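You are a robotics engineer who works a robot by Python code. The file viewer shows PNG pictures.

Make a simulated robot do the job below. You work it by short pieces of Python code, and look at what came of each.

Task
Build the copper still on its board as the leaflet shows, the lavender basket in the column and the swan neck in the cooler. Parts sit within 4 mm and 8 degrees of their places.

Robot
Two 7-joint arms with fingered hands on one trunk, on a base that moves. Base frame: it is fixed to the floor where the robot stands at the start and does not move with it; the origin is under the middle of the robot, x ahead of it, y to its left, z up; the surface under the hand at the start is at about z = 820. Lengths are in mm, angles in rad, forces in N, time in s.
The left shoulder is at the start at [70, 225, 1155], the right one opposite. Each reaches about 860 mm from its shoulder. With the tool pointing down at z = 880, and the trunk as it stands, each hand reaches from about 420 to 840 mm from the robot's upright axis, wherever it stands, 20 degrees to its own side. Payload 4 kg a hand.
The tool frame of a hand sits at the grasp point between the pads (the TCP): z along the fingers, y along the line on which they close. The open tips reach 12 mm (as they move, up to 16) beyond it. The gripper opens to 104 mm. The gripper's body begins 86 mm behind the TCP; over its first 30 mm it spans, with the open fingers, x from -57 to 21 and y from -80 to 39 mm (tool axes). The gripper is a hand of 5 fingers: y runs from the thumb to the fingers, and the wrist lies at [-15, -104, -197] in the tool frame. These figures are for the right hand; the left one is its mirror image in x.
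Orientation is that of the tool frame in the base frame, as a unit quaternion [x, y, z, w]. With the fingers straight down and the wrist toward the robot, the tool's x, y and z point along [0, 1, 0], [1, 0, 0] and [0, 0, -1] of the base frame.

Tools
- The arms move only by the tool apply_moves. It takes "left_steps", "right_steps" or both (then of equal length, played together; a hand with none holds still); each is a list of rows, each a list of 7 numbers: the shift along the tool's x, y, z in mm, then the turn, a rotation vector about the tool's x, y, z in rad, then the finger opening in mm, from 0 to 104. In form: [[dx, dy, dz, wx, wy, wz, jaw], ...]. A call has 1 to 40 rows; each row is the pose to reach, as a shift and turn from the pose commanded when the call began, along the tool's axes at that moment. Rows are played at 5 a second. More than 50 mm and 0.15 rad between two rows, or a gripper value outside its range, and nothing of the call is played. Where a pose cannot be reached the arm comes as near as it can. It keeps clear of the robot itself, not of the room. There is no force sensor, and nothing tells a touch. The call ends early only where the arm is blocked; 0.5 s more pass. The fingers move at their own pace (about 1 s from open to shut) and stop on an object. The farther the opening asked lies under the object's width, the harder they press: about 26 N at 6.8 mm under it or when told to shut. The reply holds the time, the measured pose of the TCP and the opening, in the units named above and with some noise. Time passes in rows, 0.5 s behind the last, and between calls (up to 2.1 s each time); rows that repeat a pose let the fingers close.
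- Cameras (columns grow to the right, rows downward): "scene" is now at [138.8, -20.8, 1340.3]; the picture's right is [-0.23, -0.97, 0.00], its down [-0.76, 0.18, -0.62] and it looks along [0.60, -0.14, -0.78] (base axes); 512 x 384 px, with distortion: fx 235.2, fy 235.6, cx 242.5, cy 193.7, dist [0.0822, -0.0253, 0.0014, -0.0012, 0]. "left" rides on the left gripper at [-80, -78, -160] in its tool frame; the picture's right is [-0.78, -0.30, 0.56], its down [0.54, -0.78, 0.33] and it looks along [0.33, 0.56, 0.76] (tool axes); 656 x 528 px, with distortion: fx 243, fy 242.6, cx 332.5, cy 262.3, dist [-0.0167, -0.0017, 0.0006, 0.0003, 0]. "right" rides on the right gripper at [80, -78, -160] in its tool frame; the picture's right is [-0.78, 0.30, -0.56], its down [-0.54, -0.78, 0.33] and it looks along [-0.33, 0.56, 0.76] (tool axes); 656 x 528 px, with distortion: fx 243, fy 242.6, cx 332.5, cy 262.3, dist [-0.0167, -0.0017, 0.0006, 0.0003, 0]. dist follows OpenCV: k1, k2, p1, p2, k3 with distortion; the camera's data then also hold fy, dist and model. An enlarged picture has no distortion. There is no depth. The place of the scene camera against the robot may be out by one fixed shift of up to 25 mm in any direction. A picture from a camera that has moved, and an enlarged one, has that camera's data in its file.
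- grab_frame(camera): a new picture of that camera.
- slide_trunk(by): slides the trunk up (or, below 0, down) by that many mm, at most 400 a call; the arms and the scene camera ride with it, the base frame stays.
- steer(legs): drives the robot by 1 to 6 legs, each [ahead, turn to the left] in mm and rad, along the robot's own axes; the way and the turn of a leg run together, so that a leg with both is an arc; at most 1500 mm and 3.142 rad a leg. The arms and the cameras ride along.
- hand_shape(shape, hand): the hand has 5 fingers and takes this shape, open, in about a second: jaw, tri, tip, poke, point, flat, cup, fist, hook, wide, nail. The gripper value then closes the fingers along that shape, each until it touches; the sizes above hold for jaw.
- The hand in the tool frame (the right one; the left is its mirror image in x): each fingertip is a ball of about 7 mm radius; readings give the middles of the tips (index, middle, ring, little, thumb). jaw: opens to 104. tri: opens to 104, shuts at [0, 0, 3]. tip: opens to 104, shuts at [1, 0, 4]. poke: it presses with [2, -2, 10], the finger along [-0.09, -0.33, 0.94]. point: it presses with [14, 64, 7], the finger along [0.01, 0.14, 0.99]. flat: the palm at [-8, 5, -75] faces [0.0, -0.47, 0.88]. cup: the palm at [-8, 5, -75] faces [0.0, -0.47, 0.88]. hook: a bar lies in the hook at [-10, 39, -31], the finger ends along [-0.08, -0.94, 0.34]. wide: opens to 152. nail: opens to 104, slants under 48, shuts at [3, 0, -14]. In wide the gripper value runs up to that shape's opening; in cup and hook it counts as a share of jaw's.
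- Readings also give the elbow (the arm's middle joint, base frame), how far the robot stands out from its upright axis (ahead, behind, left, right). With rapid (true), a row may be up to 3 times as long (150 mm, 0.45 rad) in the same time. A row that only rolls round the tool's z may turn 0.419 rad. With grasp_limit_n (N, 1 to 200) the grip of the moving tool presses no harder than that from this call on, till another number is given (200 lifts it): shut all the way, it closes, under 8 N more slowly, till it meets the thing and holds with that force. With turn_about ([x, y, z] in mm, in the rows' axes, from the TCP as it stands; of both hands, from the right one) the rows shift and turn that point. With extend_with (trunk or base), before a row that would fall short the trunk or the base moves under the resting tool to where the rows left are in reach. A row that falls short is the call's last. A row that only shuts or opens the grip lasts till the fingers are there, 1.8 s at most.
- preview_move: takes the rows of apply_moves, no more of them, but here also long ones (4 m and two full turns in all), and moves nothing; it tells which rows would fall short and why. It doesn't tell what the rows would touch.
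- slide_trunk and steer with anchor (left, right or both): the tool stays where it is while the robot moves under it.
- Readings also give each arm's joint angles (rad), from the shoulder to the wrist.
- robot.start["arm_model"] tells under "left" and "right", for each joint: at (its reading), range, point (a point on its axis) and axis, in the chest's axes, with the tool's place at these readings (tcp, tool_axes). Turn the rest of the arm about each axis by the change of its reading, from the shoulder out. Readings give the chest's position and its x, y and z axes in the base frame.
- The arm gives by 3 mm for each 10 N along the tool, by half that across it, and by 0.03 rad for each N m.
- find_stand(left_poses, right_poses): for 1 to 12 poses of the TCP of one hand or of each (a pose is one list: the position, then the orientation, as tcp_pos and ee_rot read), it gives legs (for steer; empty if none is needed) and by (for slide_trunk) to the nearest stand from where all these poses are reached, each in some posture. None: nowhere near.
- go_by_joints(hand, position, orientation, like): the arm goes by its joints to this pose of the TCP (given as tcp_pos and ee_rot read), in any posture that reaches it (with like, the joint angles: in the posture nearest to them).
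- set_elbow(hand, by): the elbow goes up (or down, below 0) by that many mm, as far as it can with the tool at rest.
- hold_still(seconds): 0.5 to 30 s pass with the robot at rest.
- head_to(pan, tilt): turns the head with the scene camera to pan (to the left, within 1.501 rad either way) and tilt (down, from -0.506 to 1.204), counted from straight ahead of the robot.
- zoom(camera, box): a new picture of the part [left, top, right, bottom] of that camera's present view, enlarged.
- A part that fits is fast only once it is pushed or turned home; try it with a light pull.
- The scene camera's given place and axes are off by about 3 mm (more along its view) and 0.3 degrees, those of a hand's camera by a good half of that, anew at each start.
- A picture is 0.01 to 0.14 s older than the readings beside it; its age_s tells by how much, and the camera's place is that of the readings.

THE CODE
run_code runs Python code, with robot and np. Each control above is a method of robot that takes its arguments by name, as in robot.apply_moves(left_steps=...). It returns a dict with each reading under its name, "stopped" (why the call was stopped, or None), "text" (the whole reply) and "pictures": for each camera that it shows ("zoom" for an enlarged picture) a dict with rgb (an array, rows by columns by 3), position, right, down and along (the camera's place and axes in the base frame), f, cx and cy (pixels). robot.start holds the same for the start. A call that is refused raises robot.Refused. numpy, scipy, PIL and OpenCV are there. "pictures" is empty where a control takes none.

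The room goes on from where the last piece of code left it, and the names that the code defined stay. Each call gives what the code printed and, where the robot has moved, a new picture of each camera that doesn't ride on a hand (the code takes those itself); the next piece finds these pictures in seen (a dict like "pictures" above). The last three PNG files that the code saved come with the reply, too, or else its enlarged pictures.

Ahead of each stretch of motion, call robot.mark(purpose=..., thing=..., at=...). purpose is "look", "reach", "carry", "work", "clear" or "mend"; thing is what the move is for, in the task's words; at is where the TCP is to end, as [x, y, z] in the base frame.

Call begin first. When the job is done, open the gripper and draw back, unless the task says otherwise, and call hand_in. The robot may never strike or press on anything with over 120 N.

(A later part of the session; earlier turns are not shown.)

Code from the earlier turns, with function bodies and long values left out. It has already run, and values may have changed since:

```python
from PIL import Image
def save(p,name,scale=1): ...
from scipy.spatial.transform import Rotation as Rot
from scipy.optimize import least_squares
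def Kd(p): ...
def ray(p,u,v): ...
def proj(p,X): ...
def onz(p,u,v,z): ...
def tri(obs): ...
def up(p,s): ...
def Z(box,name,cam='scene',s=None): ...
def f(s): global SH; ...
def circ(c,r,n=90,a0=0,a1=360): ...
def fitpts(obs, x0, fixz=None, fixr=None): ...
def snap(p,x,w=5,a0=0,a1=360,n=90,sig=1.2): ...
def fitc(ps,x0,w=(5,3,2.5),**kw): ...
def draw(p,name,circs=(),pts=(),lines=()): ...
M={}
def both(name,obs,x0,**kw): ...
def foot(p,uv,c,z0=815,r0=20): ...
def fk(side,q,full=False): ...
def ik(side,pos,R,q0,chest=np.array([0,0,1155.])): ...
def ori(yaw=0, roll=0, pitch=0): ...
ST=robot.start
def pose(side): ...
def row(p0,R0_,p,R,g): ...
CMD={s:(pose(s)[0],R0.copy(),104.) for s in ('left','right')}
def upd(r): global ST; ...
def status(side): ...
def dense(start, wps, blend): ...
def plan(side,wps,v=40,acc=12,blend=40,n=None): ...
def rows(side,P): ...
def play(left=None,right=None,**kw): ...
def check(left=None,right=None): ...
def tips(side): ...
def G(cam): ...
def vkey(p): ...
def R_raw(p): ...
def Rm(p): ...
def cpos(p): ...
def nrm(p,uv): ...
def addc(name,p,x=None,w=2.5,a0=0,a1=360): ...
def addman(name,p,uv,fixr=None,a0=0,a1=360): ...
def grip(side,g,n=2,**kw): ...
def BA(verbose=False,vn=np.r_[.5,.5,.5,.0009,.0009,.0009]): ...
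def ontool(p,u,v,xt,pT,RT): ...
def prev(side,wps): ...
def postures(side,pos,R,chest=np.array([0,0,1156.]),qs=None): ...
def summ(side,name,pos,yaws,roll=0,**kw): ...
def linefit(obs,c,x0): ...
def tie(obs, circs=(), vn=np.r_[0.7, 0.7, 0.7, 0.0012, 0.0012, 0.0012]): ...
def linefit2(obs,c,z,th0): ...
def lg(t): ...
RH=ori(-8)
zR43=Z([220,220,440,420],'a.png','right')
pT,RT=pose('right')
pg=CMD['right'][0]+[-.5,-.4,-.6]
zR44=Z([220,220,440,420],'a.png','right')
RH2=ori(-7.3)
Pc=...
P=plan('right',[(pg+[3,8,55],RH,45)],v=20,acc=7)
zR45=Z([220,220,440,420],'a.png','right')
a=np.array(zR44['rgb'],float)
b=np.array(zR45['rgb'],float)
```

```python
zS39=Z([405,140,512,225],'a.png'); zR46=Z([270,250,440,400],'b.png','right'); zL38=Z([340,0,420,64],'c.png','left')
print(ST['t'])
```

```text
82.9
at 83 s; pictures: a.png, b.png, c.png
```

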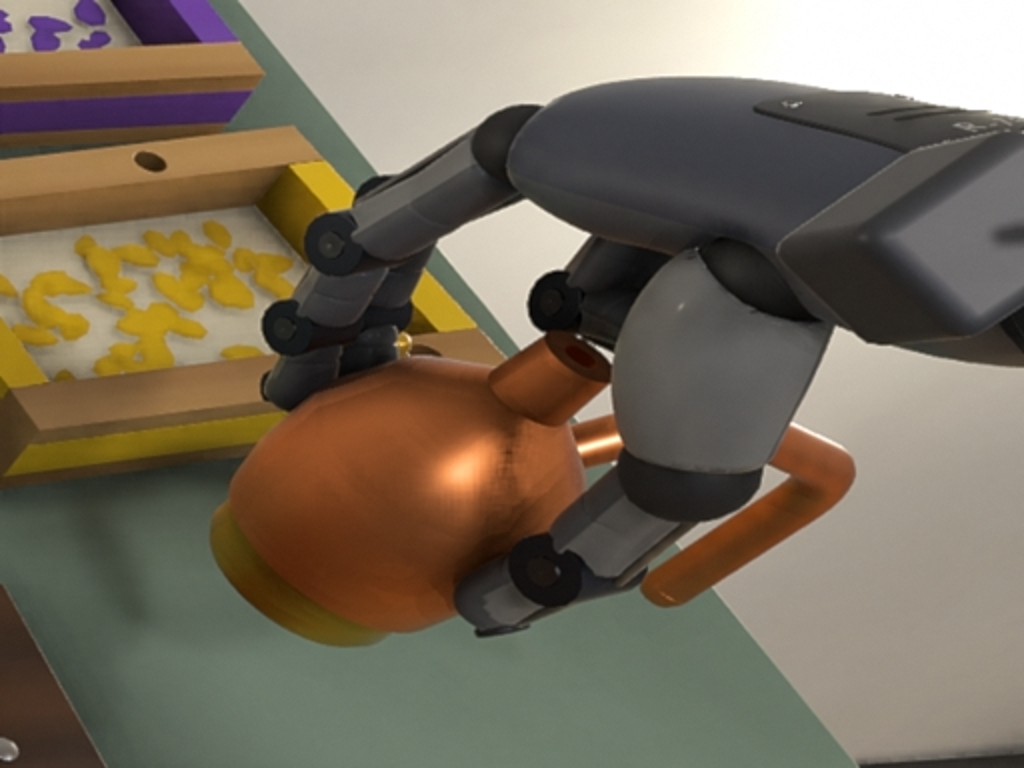

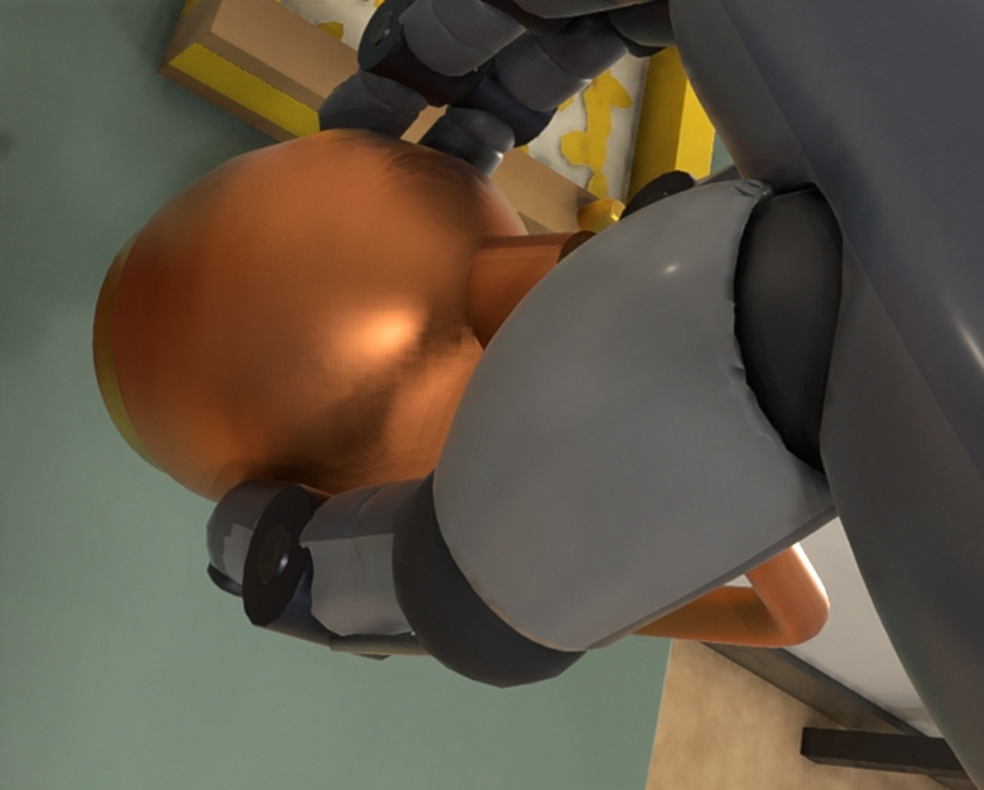

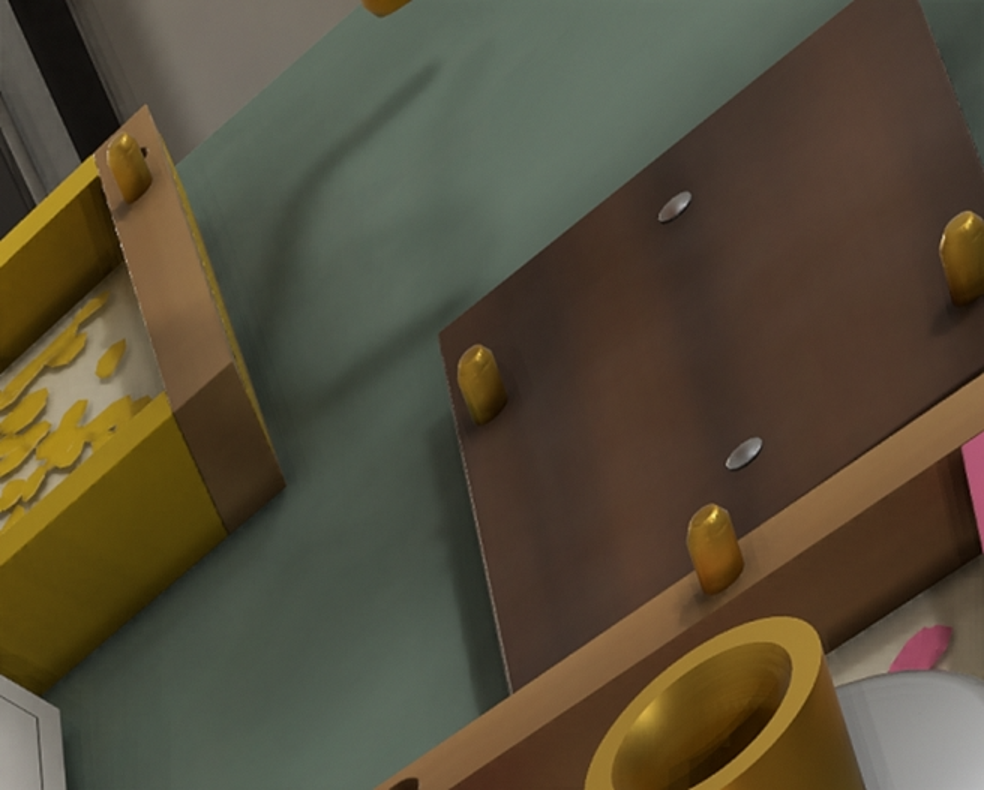

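```python
def hfit(P_=(),L_=(),C_=(),x0=None,w=None):
    # P_: (p,u,v,Xbody); L_: (p,u,v,A,B); C_: (p,uvlist,h,r)
    def g(x):
        R=Rot.from_rotvec(x[3:]).as_matrix()@Rh0; t=x[:3]; o=[]
        for p,u,v,X in P_: o+=list(np.cross(R@np.array(X,float)+t-cpos(p),ray(p,u,v)))
        for p,u,v,A,B in L_:
            A=R@np.array(A,float)+t;B=R@np.array(B,float)+t; n=np.cross(ray(p,u,v),B-A); o.append(n@(A-cpos(p))/np.linalg.norm(n))
        for p,uv,h,r in C_:
            D=nrm(p,uv)@Rm(p)@R; c=R.T@(cpos(p)-t); Q=c+D*((h-c[2])/D[:,2])[:,None]; o+=list(.7*(np.hypot(Q[:,0],Q[:,1])-r))
        return np.array(o)
    s=least_squares(g,x0,x_scale=[1,1,1,.01,.01,.01],loss='soft_l1',f_scale=.6); R=Rot.from_rotvec(s.x[3:]).as_matrix()@Rh0
    print('origin',s.x[:3],'axis',R[:,2].round(3),'tilt %.1f'%np.degrees(np.arccos(R[2,2])),'neck az %.1f el %.1f'%(np.degrees(np.arctan2(R[1,0],R[0,0])),np.degrees(np.arcsin(R[2,0]))),'pipe end',R@[120.5,0,0]+s.x[:3],'res',np.abs(s.fun).max().round(2),np.sqrt(np.mean(s.fun**2)).round(2))
    return s.x[:3],R
Rh0=Rot.from_euler('z',-98.8,degrees=True).as_matrix()
VA,VB=(120.5,0,0),(120.5,0,50); SA,SB=(59,0,67.5),(116,0,51.5)
t,R=hfit([(zS39,578,355,(0,0,82.6)),(zS39,662,590,(120.5,0,1.3))],[(zS39,790,503,VA,VB),(zR46,700,615,VA,VB),(zR46,750,614,VA,VB),(zR46,778,570,SA,SB),(zS39,795,447,SA,SB)],
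 [(zS39,[(211,535),(225,575),(270,617),(330,645)],0.7,22.2),(zR46,[(93,335),(100,385),(125,435)],0.7,22.2),(zS39,[(490,378),(505,404),(540,423)],70,8),(zR46,[(475,255),(467,295),(478,337)],70,8)],np.r_[356,-503,878,0,0,0])
pT,RT=pose('right'); print('in tool: origin',RT.T@(t-pT),'top',RT.T@(t+R@[0,0,82.6]-pT),'axis',RT.T@R[:,2])
```

```text
origin [ 355.27 -501.45  877.85] axis [-0.03 -0.19  0.98] tilt 11.1 neck az -97.3 el -11.1 pipe end [ 340.15 -618.71  854.6 ] res 1.17 0.57
in tool: origin [ 7.8  -2.59 40.6 ] top [ -7.54  -2.86 -40.56] axis [-0.19 -0.   -0.98]
at 83 s; pictures: none, as the robot has not moved
```

```python
summ('right','col hi',[440,156,1088],(-8,),roll=-11); summ('right','col',[440,156,1030],(-8,),roll=-11)
RH2=ori(-8.5,-11)
Pc=plan('right',[([360,-495,960],RH2,45),([420,-200,1085],RH2,45),([440,156,1088],RH2,45),([440,156,1030],RH2,45)],v=42,acc=10,blend=[60,90,14])
print(len(Pc)); check(right=Pc)
```

```text
col hi -8 n 2 margin 0.10 [ 1.94 -0.27 -1.5   1.41 -1.83  1.9  -1.48] elbow [ 361. -116. 1270.]
col -8 n 2 margin 0.09 [ 2.09 -0.31 -1.8   1.46 -1.6   1.6  -1.36] elbow [ 339. -107. 1307.]
23
every row is in reach
right fingertips at the last pose, as now bent (base frame): [[471.0, 160.0, 1025.0], [469.0, 142.0, 1028.0], [434.0, 145.0, 1100.0], [433.0, 134.0, 1106.0], [404.0, 162.0, 1028.0]]
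at 83 s; pictures: scene
```

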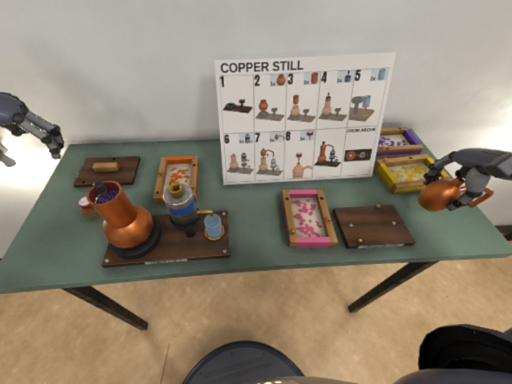

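```python
robot.mark(purpose='mend',thing='swan neck head',at=[358,-500,935])
P=plan('right',[([358,-500,935],RH2,38)],v=16,acc=6)
play(right=P); print(ST['right_fingertips'])
zS40=Z([405,130,512,215],'a.png'); zR47=Z([270,250,440,400],'b.png','right')
a=np.array(zR46['rgb'],float);b=np.array(zR47['rgb'],float); Image.fromarray(((a+b)/2).astype(np.uint8)).save('c.png')
```

```text
right t 84.8 tcp [ 360.4 -498.2  934.5] err [ 2.4  1.8 -0.5] rot err deg [0.11 0.01 0.27] gap 43.8 elbow [-42.3, -539.9, 1159.9] chest [1.3, -0.7, 1158.9]
["right joints allow a turn about the tool's z of: [1.396, -0.175]"]
[[8.6, 29.1, 3.6], [-8.3, 29.8, 4.4], [-25.8, -5.2, -66.7], [-36.9, -5.5, -69.7], [-0.3, -35.5, 3.2]]
at 85 s; pictures: scene, a.png, b.png, c.png
```

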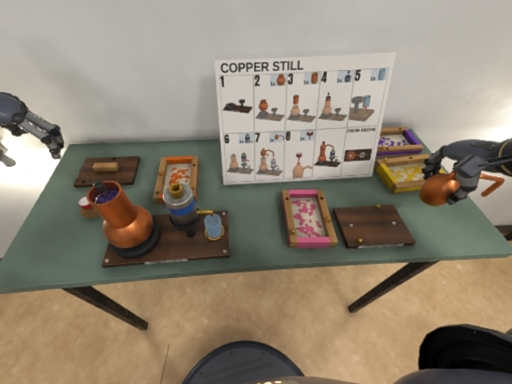

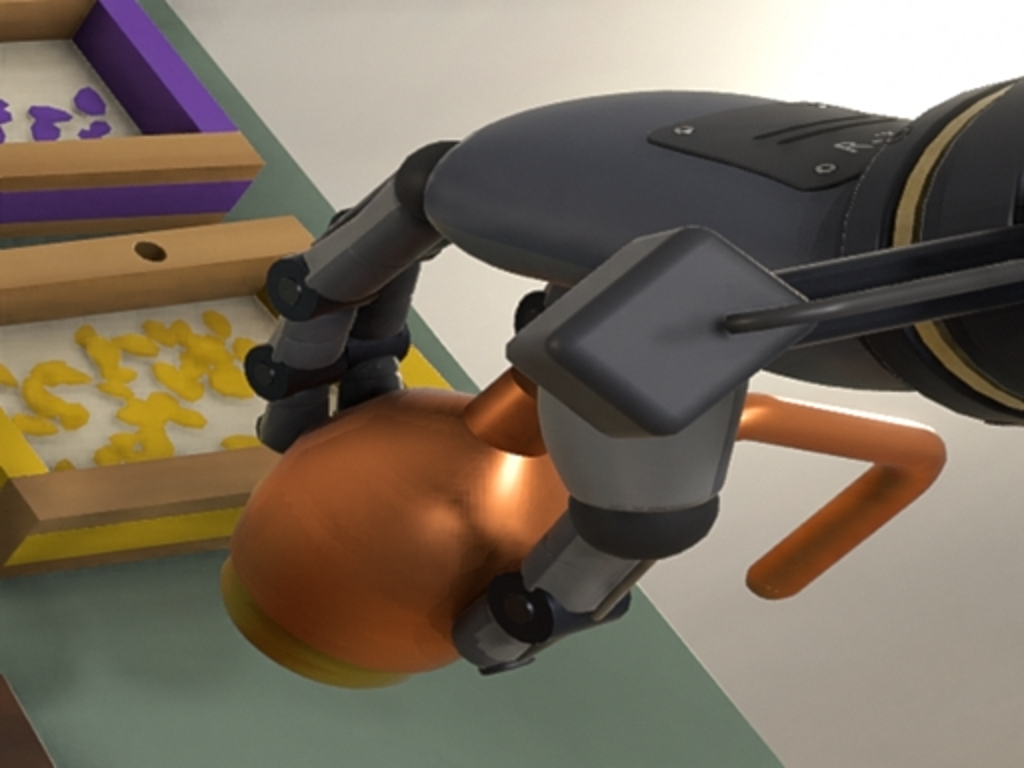

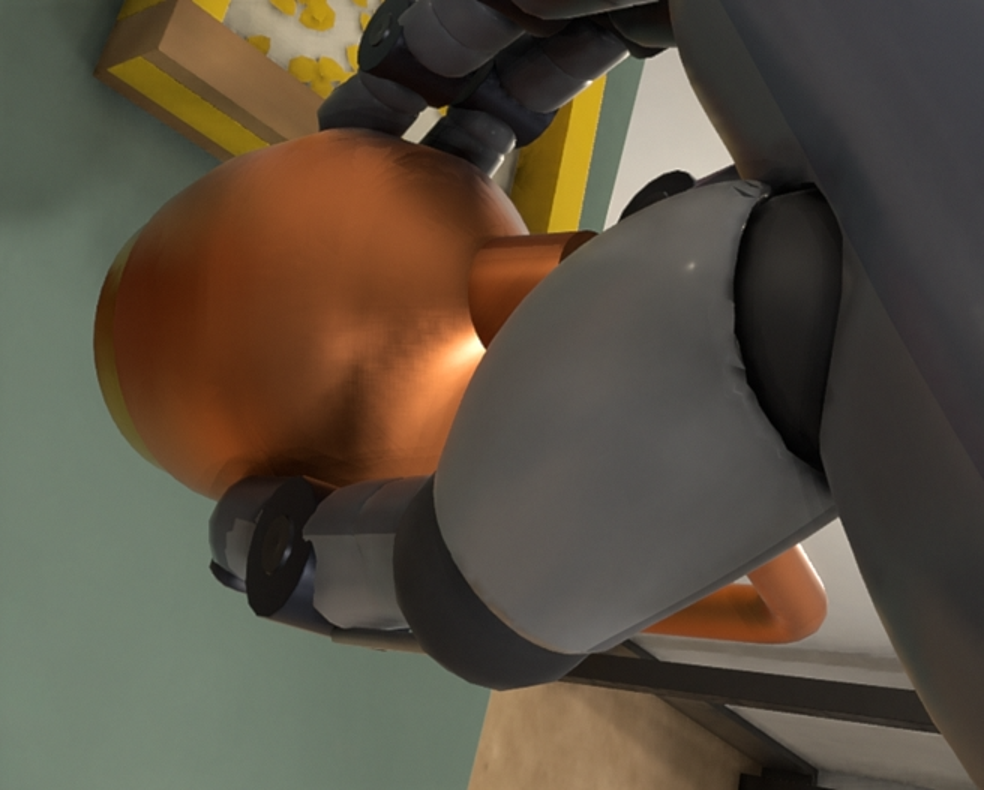

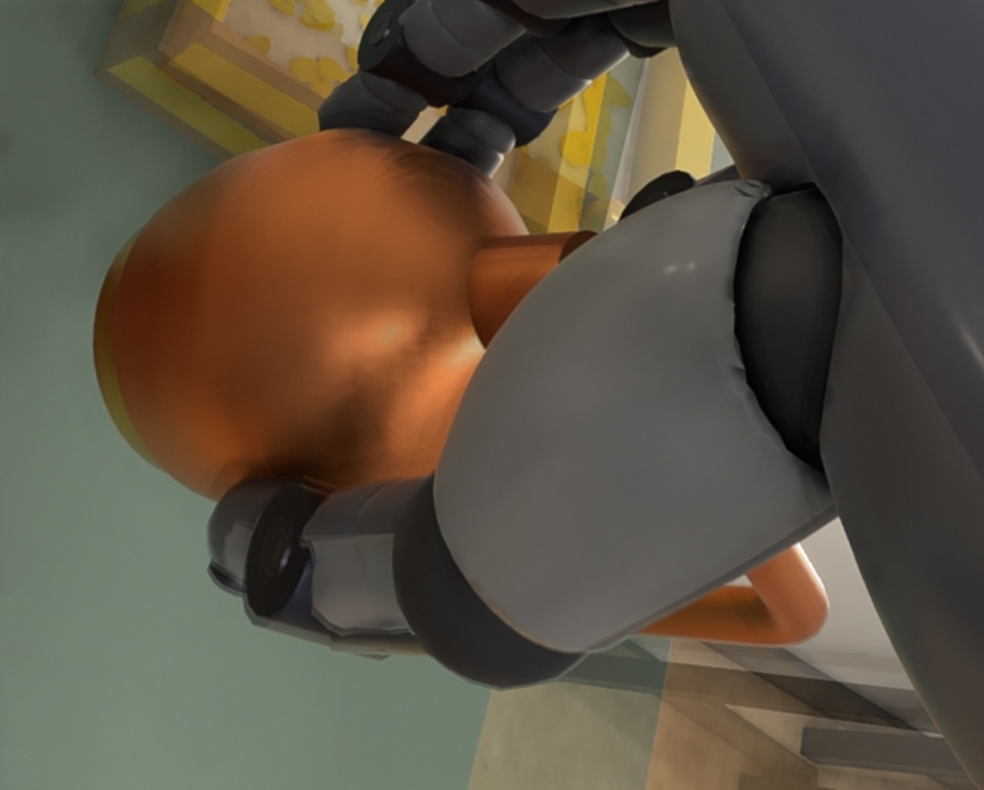

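```python
robot.mark(purpose='carry',thing='swan neck head',at=[442,156,1032])
Pc=plan('right',[([385,-400,1050],RH2,38),([425,-130,1092],RH2,38),([441,155,1092],RH2,38),([441,155,1072],RH2,38)],v=38,acc=8,blend=[70,90,14])
print(len(Pc)); check(right=Pc); play(right=Pc); print(ST['right_fingertips'],ST['right_joint angles'])
zR48=Z([200,250,440,440],'a.png','right'); zL39=Z([320,0,500,190],'b.png','left'); zS41=Z([20,100,230,260],'c.png')
```

```text
24
every row is in reach
right fingertips at the last pose, as now bent (base frame): [[472.0, 159.0, 1067.0], [470.0, 141.0, 1070.0], [435.0, 144.0, 1142.0], [434.0, 133.0, 1148.0], [406.0, 160.0, 1070.0]]
right t 90.1 tcp [ 443.4  157.  1071.1] err [ 2.4  2.  -0.9] rot err deg [0.03 0.24 0.  ] gap 44.0 elbow [342.6, -117.8, 1309.5] chest [1.4, -0.1, 1161.0]
["right joints allow a turn about the tool's z of: [0.0, -1.396]"]
[[8.6, 29.1, 3.6], [-7.9, 30.2, 4.2], [-25.8, -5.2, -66.7], [-36.9, -5.5, -69.7], [-0.3, -35.5, 3.2]] [2.068, -0.281, -1.684, 1.422, -1.649, 1.716, -1.421]
at 90 s; pictures: scene, a.png, b.png, c.png
```

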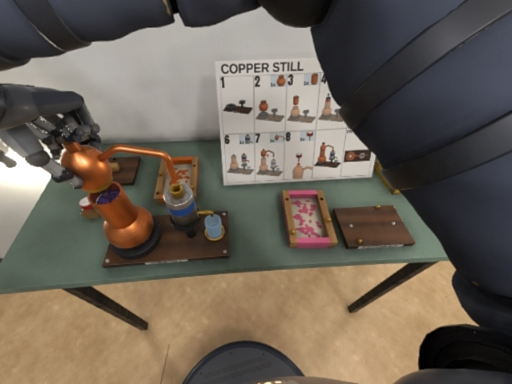

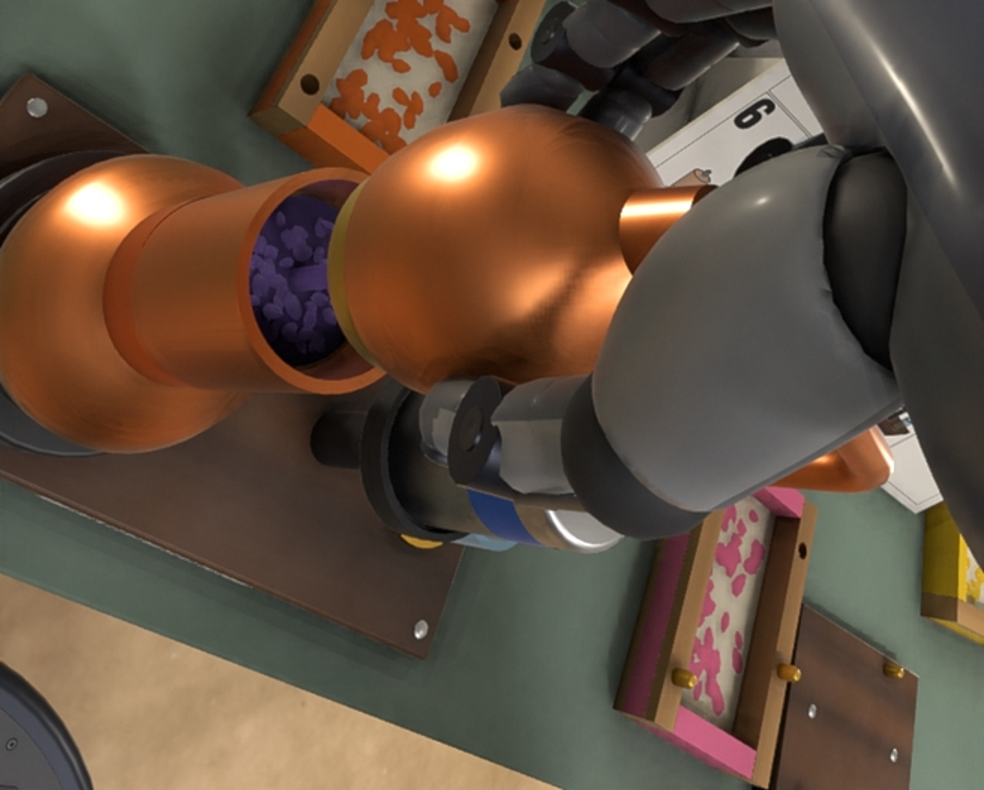

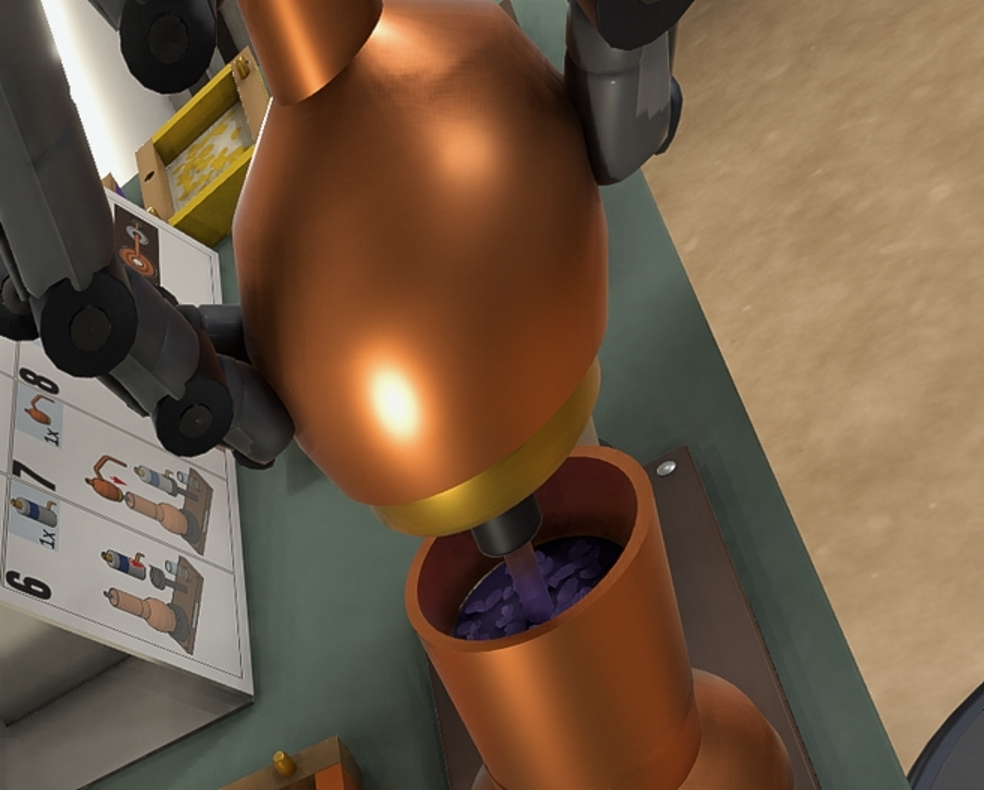

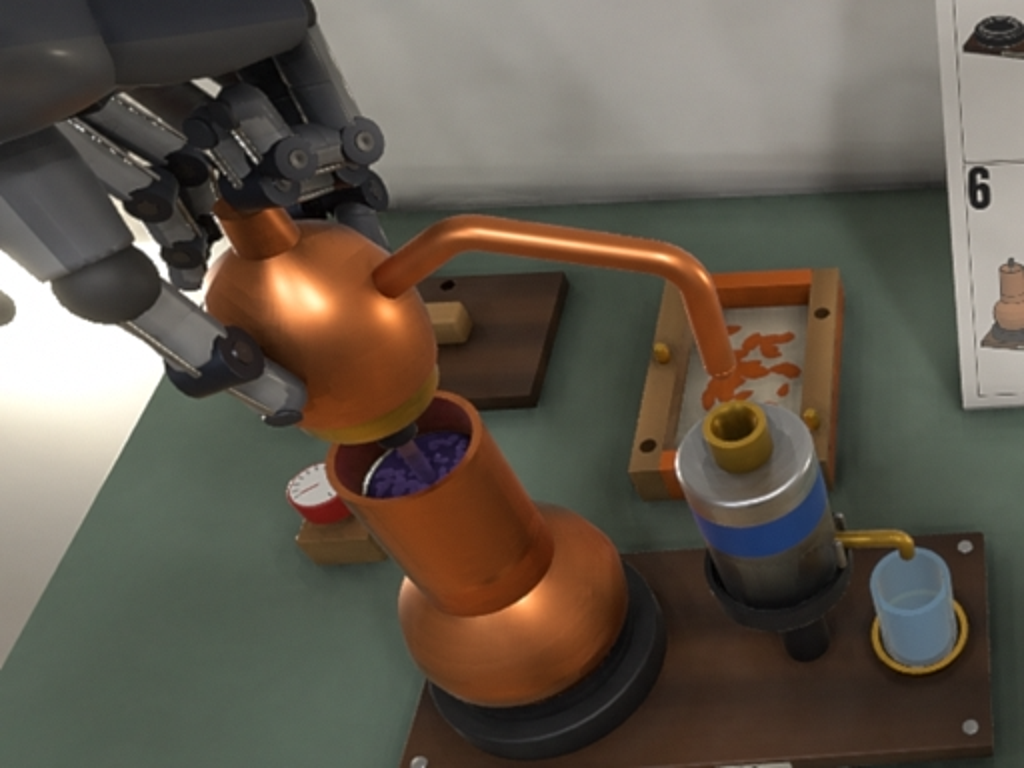

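```python
zS42=Z([130,130,215,210],'a.png'); zS43=Z([45,130,135,215],'b.png'); zR49=Z([370,330,440,400],'c.png','right')
tie([(zS41,'sFR',965,546.5),(zS41,'sNR',970,727),(zS41,'holeN',648,445),(zS41,'holeF',821.5,313.5)],[(zS42,'inO',snap(zS42,M['inO'],4))])
tie([(zL39,'sNR',666.5,468)],[(zL39,'ctO',snap(zL39,np.r_[440.07,156.28,1002.68,27.04],5,-20,170))])
tie([(zR48,'sNR',420,629.5),(zR48,'sFL',37,106.5),(zR48,'holeN',310,84),(zR48,'holeF',515.5,41),(zR48,'enf1',812,711),(zR48,'enf2',894,754.5)])
```

```text
tie scene [-0.02  0.01  0.38] [ 0.02 -0.01  0.01] max res 0.8
tie left [-1.   -0.33 -0.04] [ 0.02 -0.02 -0.05] max res 3.0
tie right [0.56 0.38 0.79] [-0.01  0.01 -0.14] max res 1.3
at 90 s; pictures: a.png, b.png, c.png
```

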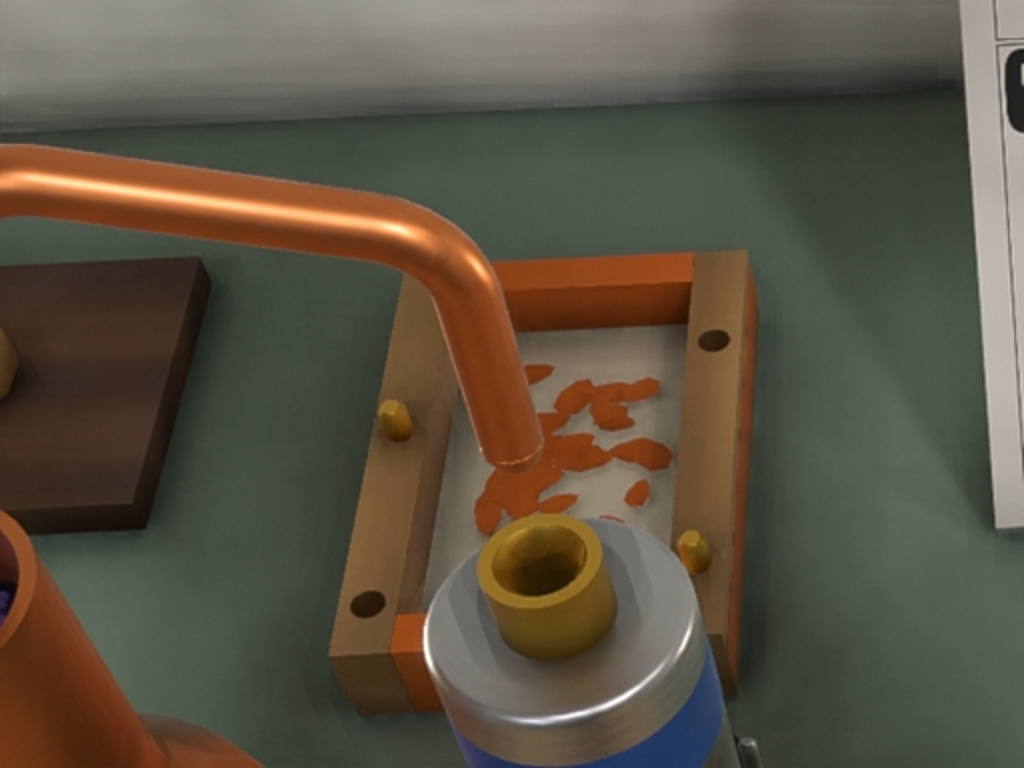

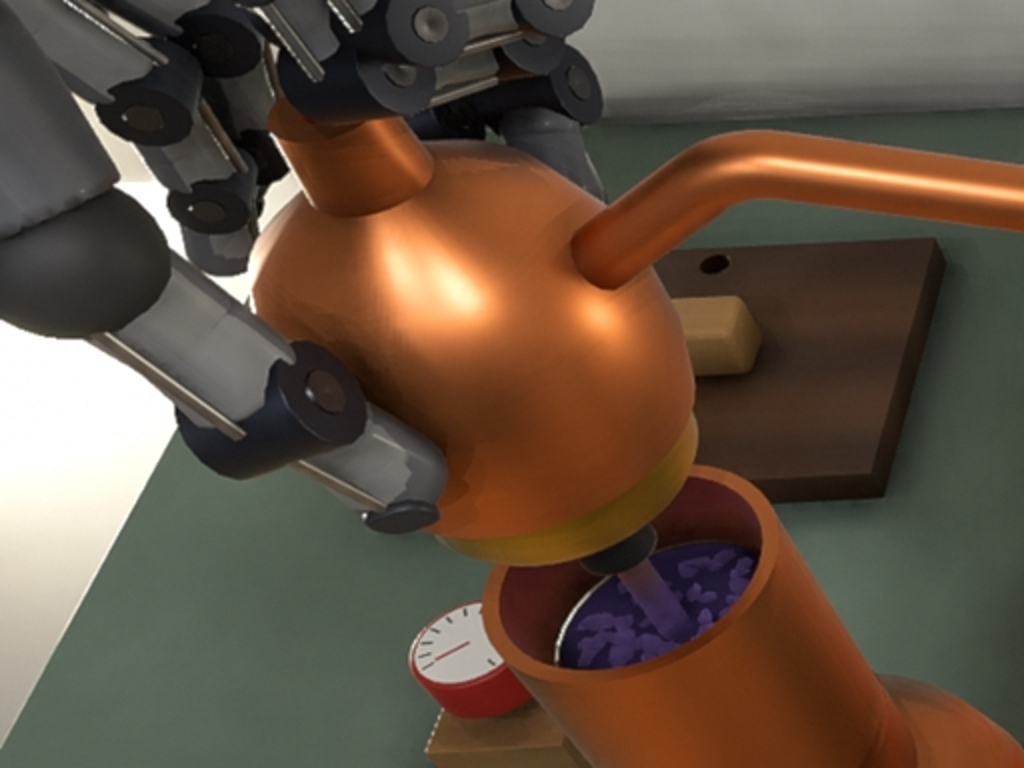

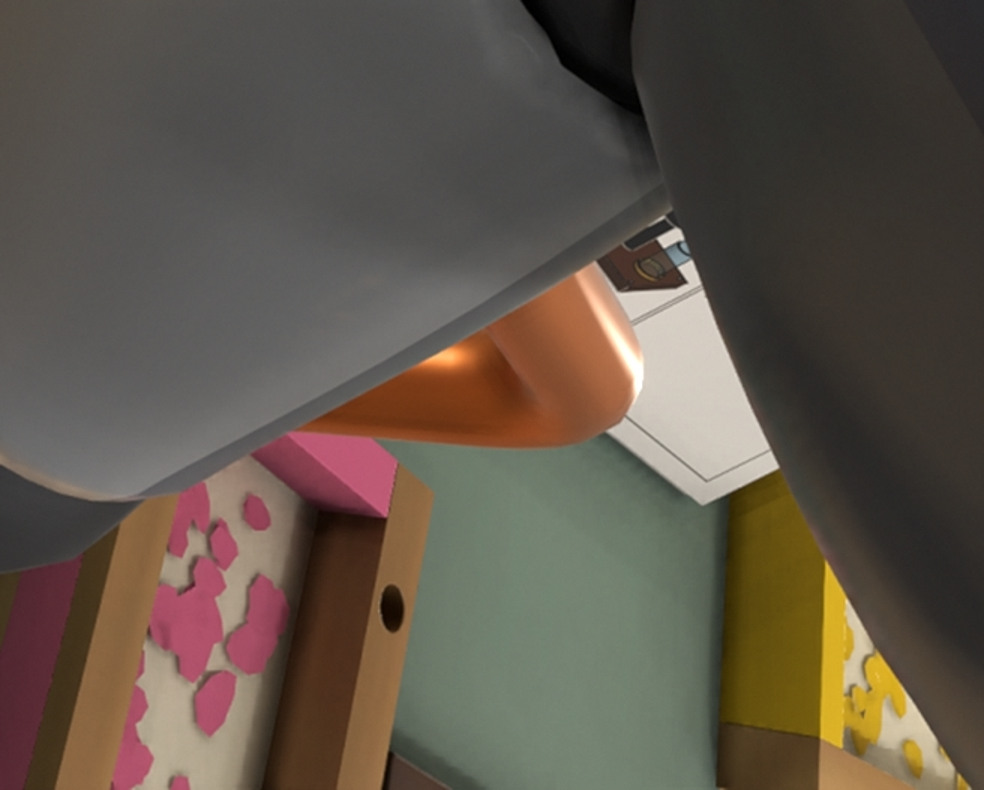

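```python
def hfit2(P_=(),L_=(),C_=(),x0=None):
    def g(x):
        R=Rot.from_rotvec(x[3:]).as_matrix()@Rh0; t=x[:3]; o=[]
        for p,u,v,X in P_: o+=list(np.cross(R@np.array(X,float)+t-cpos(p),ray(p,u,v)))
        for p,u,v,A,B,r in L_:
            A=R@np.array(A,float)+t;B=R@np.array(B,float)+t; n=np.cross(ray(p,u,v),B-A); d=n@(A-cpos(p))/np.linalg.norm(n); o.append(abs(d)-r if r else d)
        for p,uv,h,r in C_:
            D=nrm(p,uv)@Rm(p)@R; c=R.T@(cpos(p)-t); Q=c+D*((h-c[2])/D[:,2])[:,None]; o+=list(.7*(np.hypot(Q[:,0],Q[:,1])-r))
        return np.array(o)
    s=least_squares(g,x0,x_scale=[1,1,1,.01,.01,.01],loss='soft_l1',f_scale=.6); R=Rot.from_rotvec(s.x[3:]).as_matrix()@Rh0
    print('origin',s.x[:3],'axis',(R[:,2]*100).round(1),'tilt %.1f'%np.degrees(np.arccos(R[2,2])),'neck az %.1f el %.1f'%(np.degrees(np.arctan2(R[1,0],R[0,0])),np.degrees(np.arcsin(R[2,0]))),'pipe end',R@[120.5,0,0]+s.x[:3]); print(s.fun.round(1))
    return s.x[:3],R
spL=[(385,522),(420,537),(470,528),(530,494),(575,447),(596,400)]; spS=[(460,552),(520,567),(580,557),(640,528),(680,492),(696,450)]; spR=[(340,210),(329,255),(332,300),(350,342)]
nbL=[(278,100),(298,103),(335,78),(368,38)]; nbS=[(312,206),(350,216),(400,206),(428,183)]; nbR=[(628,202),(619,228),(624,258)]
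print('spigot',fitpts([(zL39,spL),(zS43,spS),(zR48,spR)],[440,156,1030,22]))
print('nipple',fitpts([(zL39,nbL),(zS43,nbS),(zR48,nbR)],[440,156,1100,8]))
t,R=hfit2([(zS42,513,447,(120.5,0,1.5))],[(zS42,478,335,VA,VB,0),(zR49,450,443,VA,VB,5.3),(zR49,350,436,VA,VB,5.3)],
 [(zL39,spL,1,22.4),(zS43,spS,1,22.4),(zR48,spR,1,22.4),(zL39,nbL,70,8),(zS43,nbS,70,8),(zR48,nbR,70,8)],np.r_[440,156,1030,0,0,0])
print('pipe radius',np.linalg.norm(ray(zS42,448,345)-ray(zS42,513,328))*np.linalg.norm(np.r_[423,38,1055]-cpos(zS42))/2)
```

```text
spigot (array([ 440.49,  155.1 , 1030.81,   22.36]), 0.1082939289910172)
nipple (array([ 441.05,  153.58, 1099.99,    8.92]), 0.09152243462732201)
origin [ 440.52  155.45 1029.78] axis [  0.5  -1.5 100. ] tilt 0.9 neck az -96.8 el -0.8 pipe end [ 426.19   35.82 1028.12]
[ 0.6 -0.5  0.5  0.6 -0.1  0.1 -0.   0.   0.   0.  -0.1 -0.1  0.3  0.3  0.1 -0.   0.1 -0.2 -0.3 -0.7 -0.5  0.1  0.7  0.5 -0.1 -0.6  0.6  0.2  0.8
  0.8 -0.2 -0.   0. ]
pipe radius 5.4865670634171995
at 90 s; pictures: none, as the robot has not moved
```

```python
RH3=ori(-9.8,-11.8)
P=plan('right',[([440.7,157,1066],RH3,38),([440.7,157,1049.5],RH3,38)],v=7,acc=4,blend=4)
check(right=P); play(right=P); print(ST['right_joint angles'])
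zR50=Z([200,250,440,440],None,'right'); zL40=Z([350,40,500,190],'a.png','left'); zS44=Z([130,140,215,220],'b.png'); zS45=Z([55,140,145,225],'c.png')
```

```text
every row is in reach
right fingertips at the last pose, as now bent (base frame): [[472.0, 160.0, 1044.0], [470.0, 144.0, 1048.0], [435.0, 147.0, 1120.0], [433.0, 137.0, 1126.0], [406.0, 163.0, 1047.0]]
right t 91.7 tcp [ 442.1  157.6 1048.6] err [ 1.4  0.6 -0.9] rot err deg [ 0.01  0.21 -0.01] gap 44.6 elbow [355.2, -110.9, 1283.0] chest [0.1, 0.4, 1159.8]
["right joints allow a turn about the tool's z of: [0.0, -1.396]"]
[1.984, -0.302, -1.667, 1.41, -1.719, 1.768, -1.396]
at 92 s; pictures: scene, a.png, b.png, c.png
```

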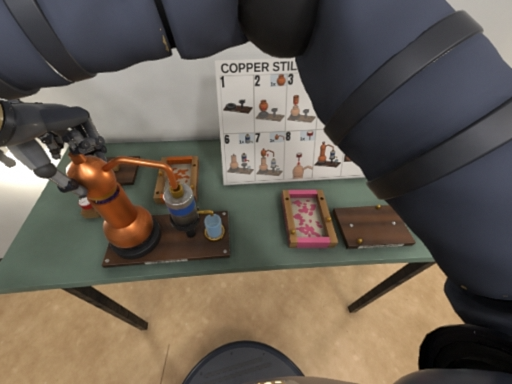

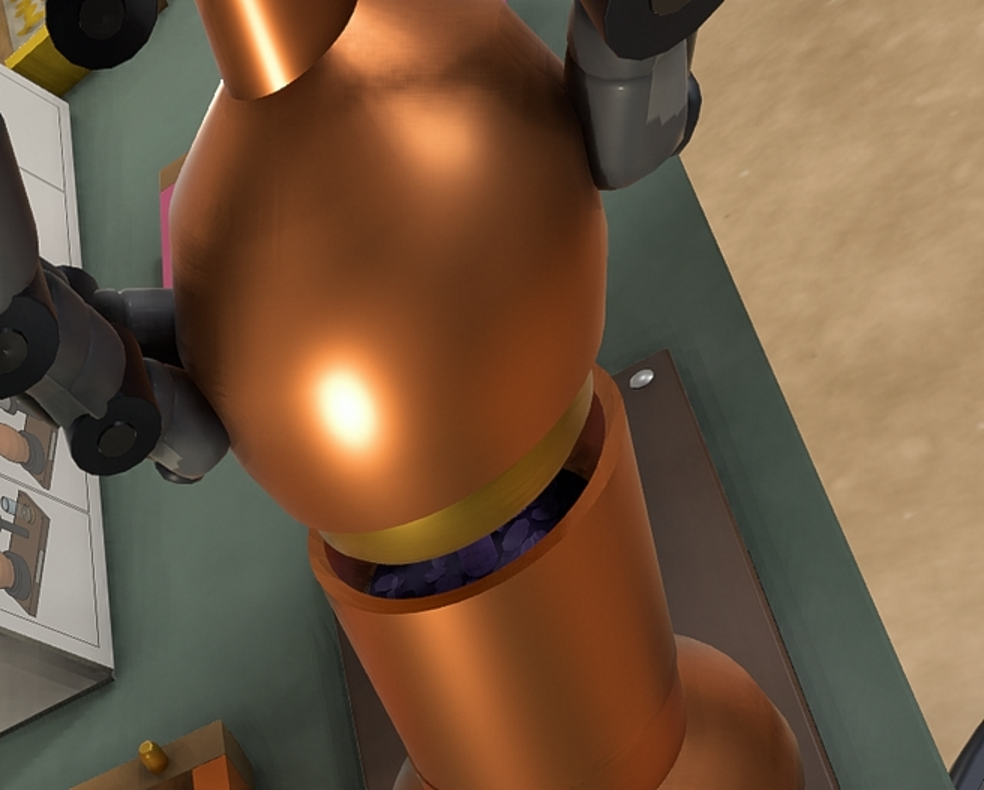

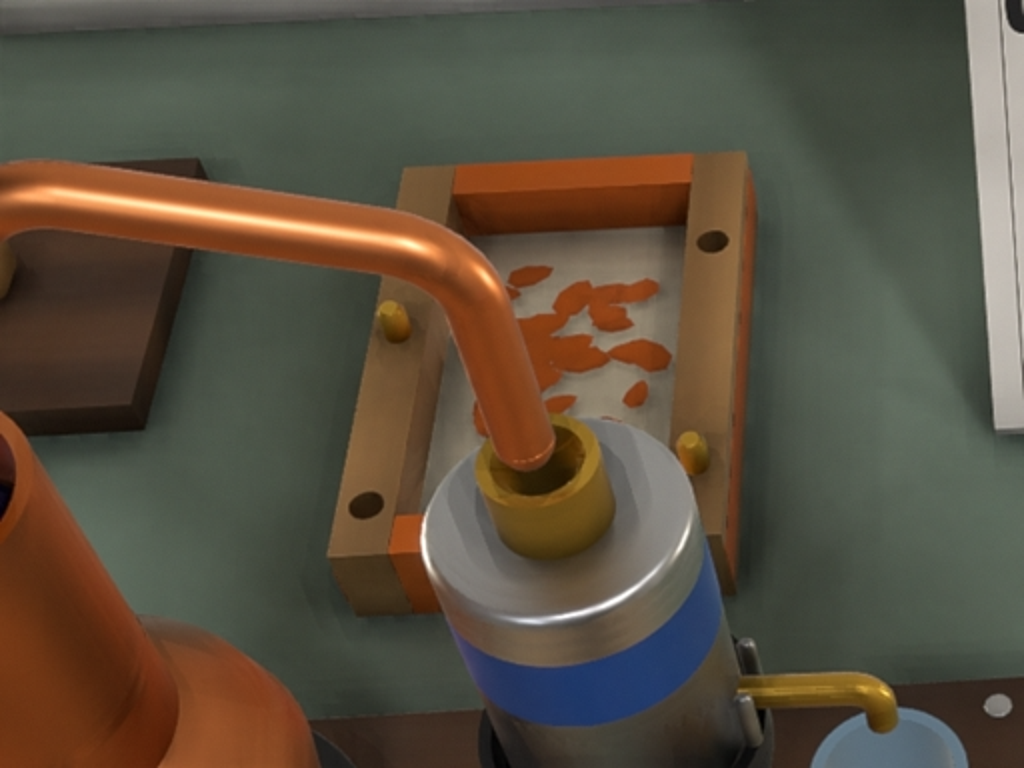

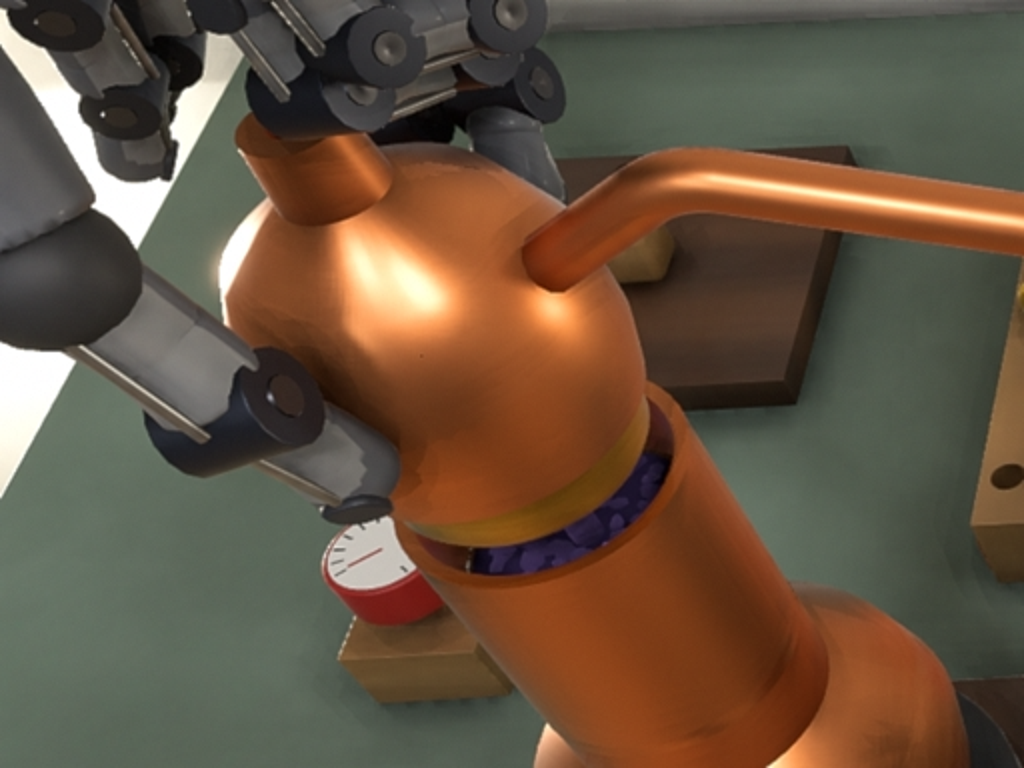

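```python
M['ctO']=np.r_[440.07,156.28,1002.68,27.04];M['ctI']=np.r_[440.07,156.32,1002.68,23.91]
tie([(zS44,'sFR',998,705.5),(zS44,'holeN',366,505),(zS44,'holeF',712,241)],[(zS44,'inO',snap(zS44,M['inO'],4,150,330))])
tie([(zL40,'sNR',641.5,378.5)],[(zL40,'ctI',snap(zL40,M['ctI'],5,20,160))])
spL=[(335,553),(380,565),(440,556),(500,526),(555,477),(582,430)]; spS=[(420,532),(470,546),(530,540),(590,513),(630,475),(648,425)]
sp,e=fitpts([(zL40,spL),(zS45,spS)],[440,156,1008,22.36],fixr=22.36); print('spigot',sp,e)
print('col',fitc([(zL40,20,160),(zS45,150,290)],M['ctI'],w=(4,3),fixr=23.91))
for z in (1007,1008.5,1010): print(onz(zS44,524,444,z))
print(M['inO'])
```

```text
tie scene [ 0.09 -0.11  0.24] [ 0.01 -0.   -0.01] max res 0.5
tie left [-0.79 -0.18 -0.06] [-0.   -0.04 -0.04] max res 1.5
spigot [ 440.23  156.72 1009.37   22.36] 0.05705747010220996
col (array([ 440.23,  156.26, 1002.58,   23.91]), 0.06549173410841647)
[ 423.79   39.4  1007.  ]
[ 422.44   39.14 1008.5 ]
[ 421.08   38.88 1010.  ]
[ 423.27   38.03 1002.79   11.55]
at 92 s; pictures: none, as the robot has not moved
```

```python
RH4=ori(-9.4,-11.8)
P=plan('right',[([440.6,156.4,1046],RH4,38),([440.6,156.4,1029],RH4,38)],v=5,acc=3,blend=2)
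check(right=P); play(right=P); print(ST['right_joint angles'])
zL41=Z([350,40,500,190],'a.png','left'); zS46=Z([60,130,220,250],'b.png')
```

```text
every row is in reach
right fingertips at the last pose, as now bent (base frame): [[471.0, 159.0, 1024.0], [470.0, 142.0, 1028.0], [435.0, 147.0, 1099.0], [433.0, 136.0, 1106.0], [406.0, 163.0, 1027.0]]
right t 93.2 tcp [ 441.5  157.3 1029.8] err [0.9 0.9 0.8] rot err deg [0.09 0.17 0.08] gap 44.5 elbow [357.4, -108.8, 1271.5] chest [0.3, 0.7, 1159.8]
["right joints allow a turn about the tool's z of: [0.0, -1.396]"]
[1.957, -0.302, -1.696, 1.438, -1.74, 1.744, -1.368]
at 93 s; pictures: scene, a.png, b.png
```

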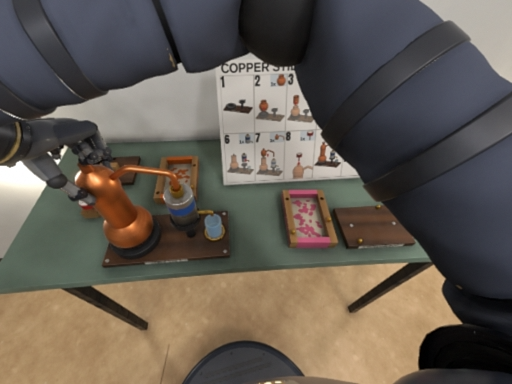

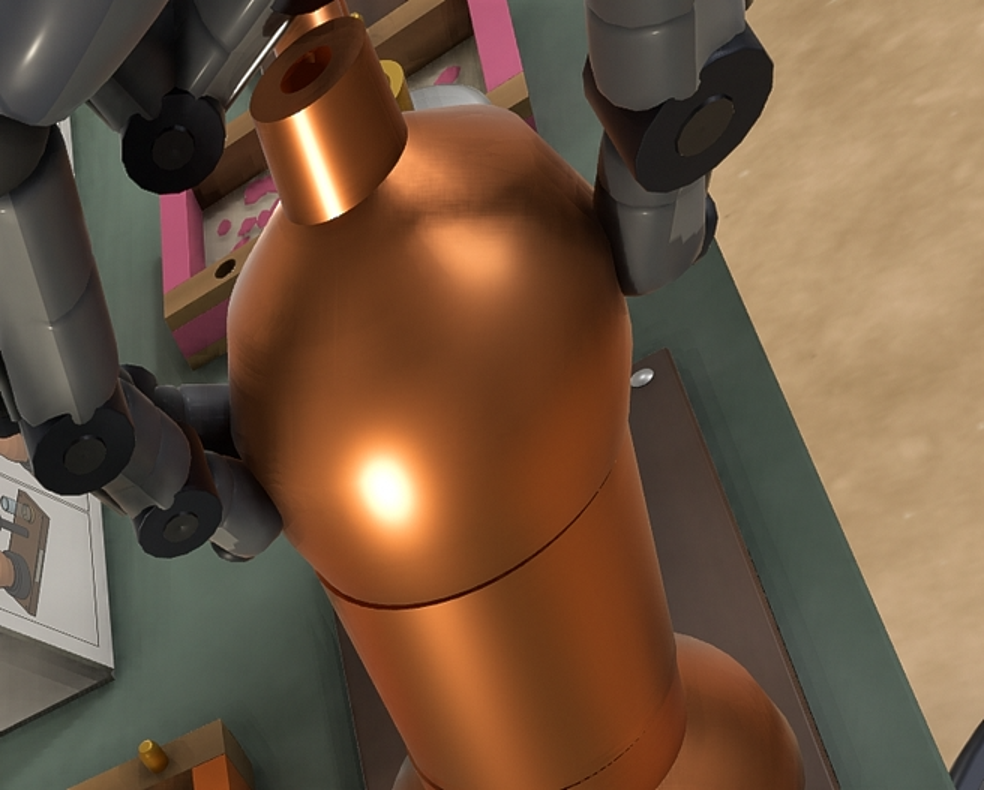

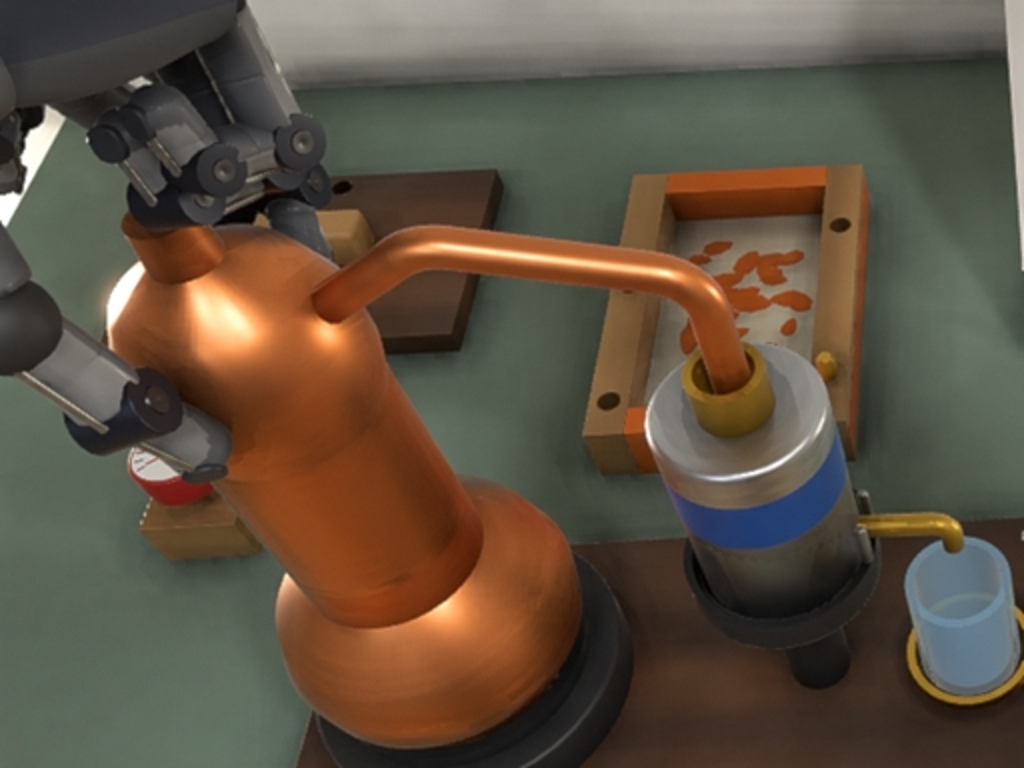

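```python
robot.mark(purpose='work',thing='swan neck head',at=[441,156,1027])
p0=np.array([440.6,156.4,1026.3])
play(right=[(p0,RH4,38),(p0,RH4,38)])
zL42=Z([350,40,500,190],'a.png','left')
robot.mark(purpose='clear',thing='swan neck head',at=[470,-70,1100])
p1=np.array([440.6,156.0,1028.5])
play(right=[(p1,RH4,58),(p1+[0,-1.5,1],RH4,78)])
zL43=Z([350,40,500,190],'b.png','left')
RP=ori(50)
P=plan('right',[([440.6,153,1110],RH4,78),([455,40,1125],ori(15,-4),78),([470,-70,1105],RP,78)],v=42,acc=10,blend=[22,60])
print(len(P)); check(right=P)
for w in P[:8]: print(w[0])
```

```text
right t 93.7 tcp [ 441.4  157.2 1029.3] err [0.8 0.8 3. ] rot err deg [0.16 0.09 0.09] gap 44.5 elbow [359.3, -109.1, 1274.7] chest [-0.4, 0.7, 1159.9]
["right joints allow a turn about the tool's z of: [0.0, -1.396]"]
right t 94.6 tcp [ 440.8  155.1 1030. ] err [0.2 0.6 0.5] rot err deg [0.09 0.17 0.08] gap 66.2 elbow [358.3, -108.6, 1275.3] chest [-0.1, 0.3, 1159.8]
["right joints allow a turn about the tool's z of: [0.0, -1.396]"]
15
every row is in reach
right fingertips at the last pose, as now bent (base frame): [[493.0, -31.0, 1101.0], [506.0, -42.0, 1102.0], [486.0, -91.0, 1169.0], [496.0, -98.0, 1174.0], [440.0, -106.0, 1103.0]]
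[ 440.6   154.42 1034.  ]
[ 440.6   154.16 1047.5 ]
[ 440.6   153.75 1070.01]
[ 440.88  151.01 1101.22]
[ 444.46  122.69 1114.02]
[ 448.35   92.15 1118.08]
[ 452.15   62.49 1121.29]
[ 455.66   35.65 1121.89]
at 95 s; pictures: scene, a.png, b.png
```

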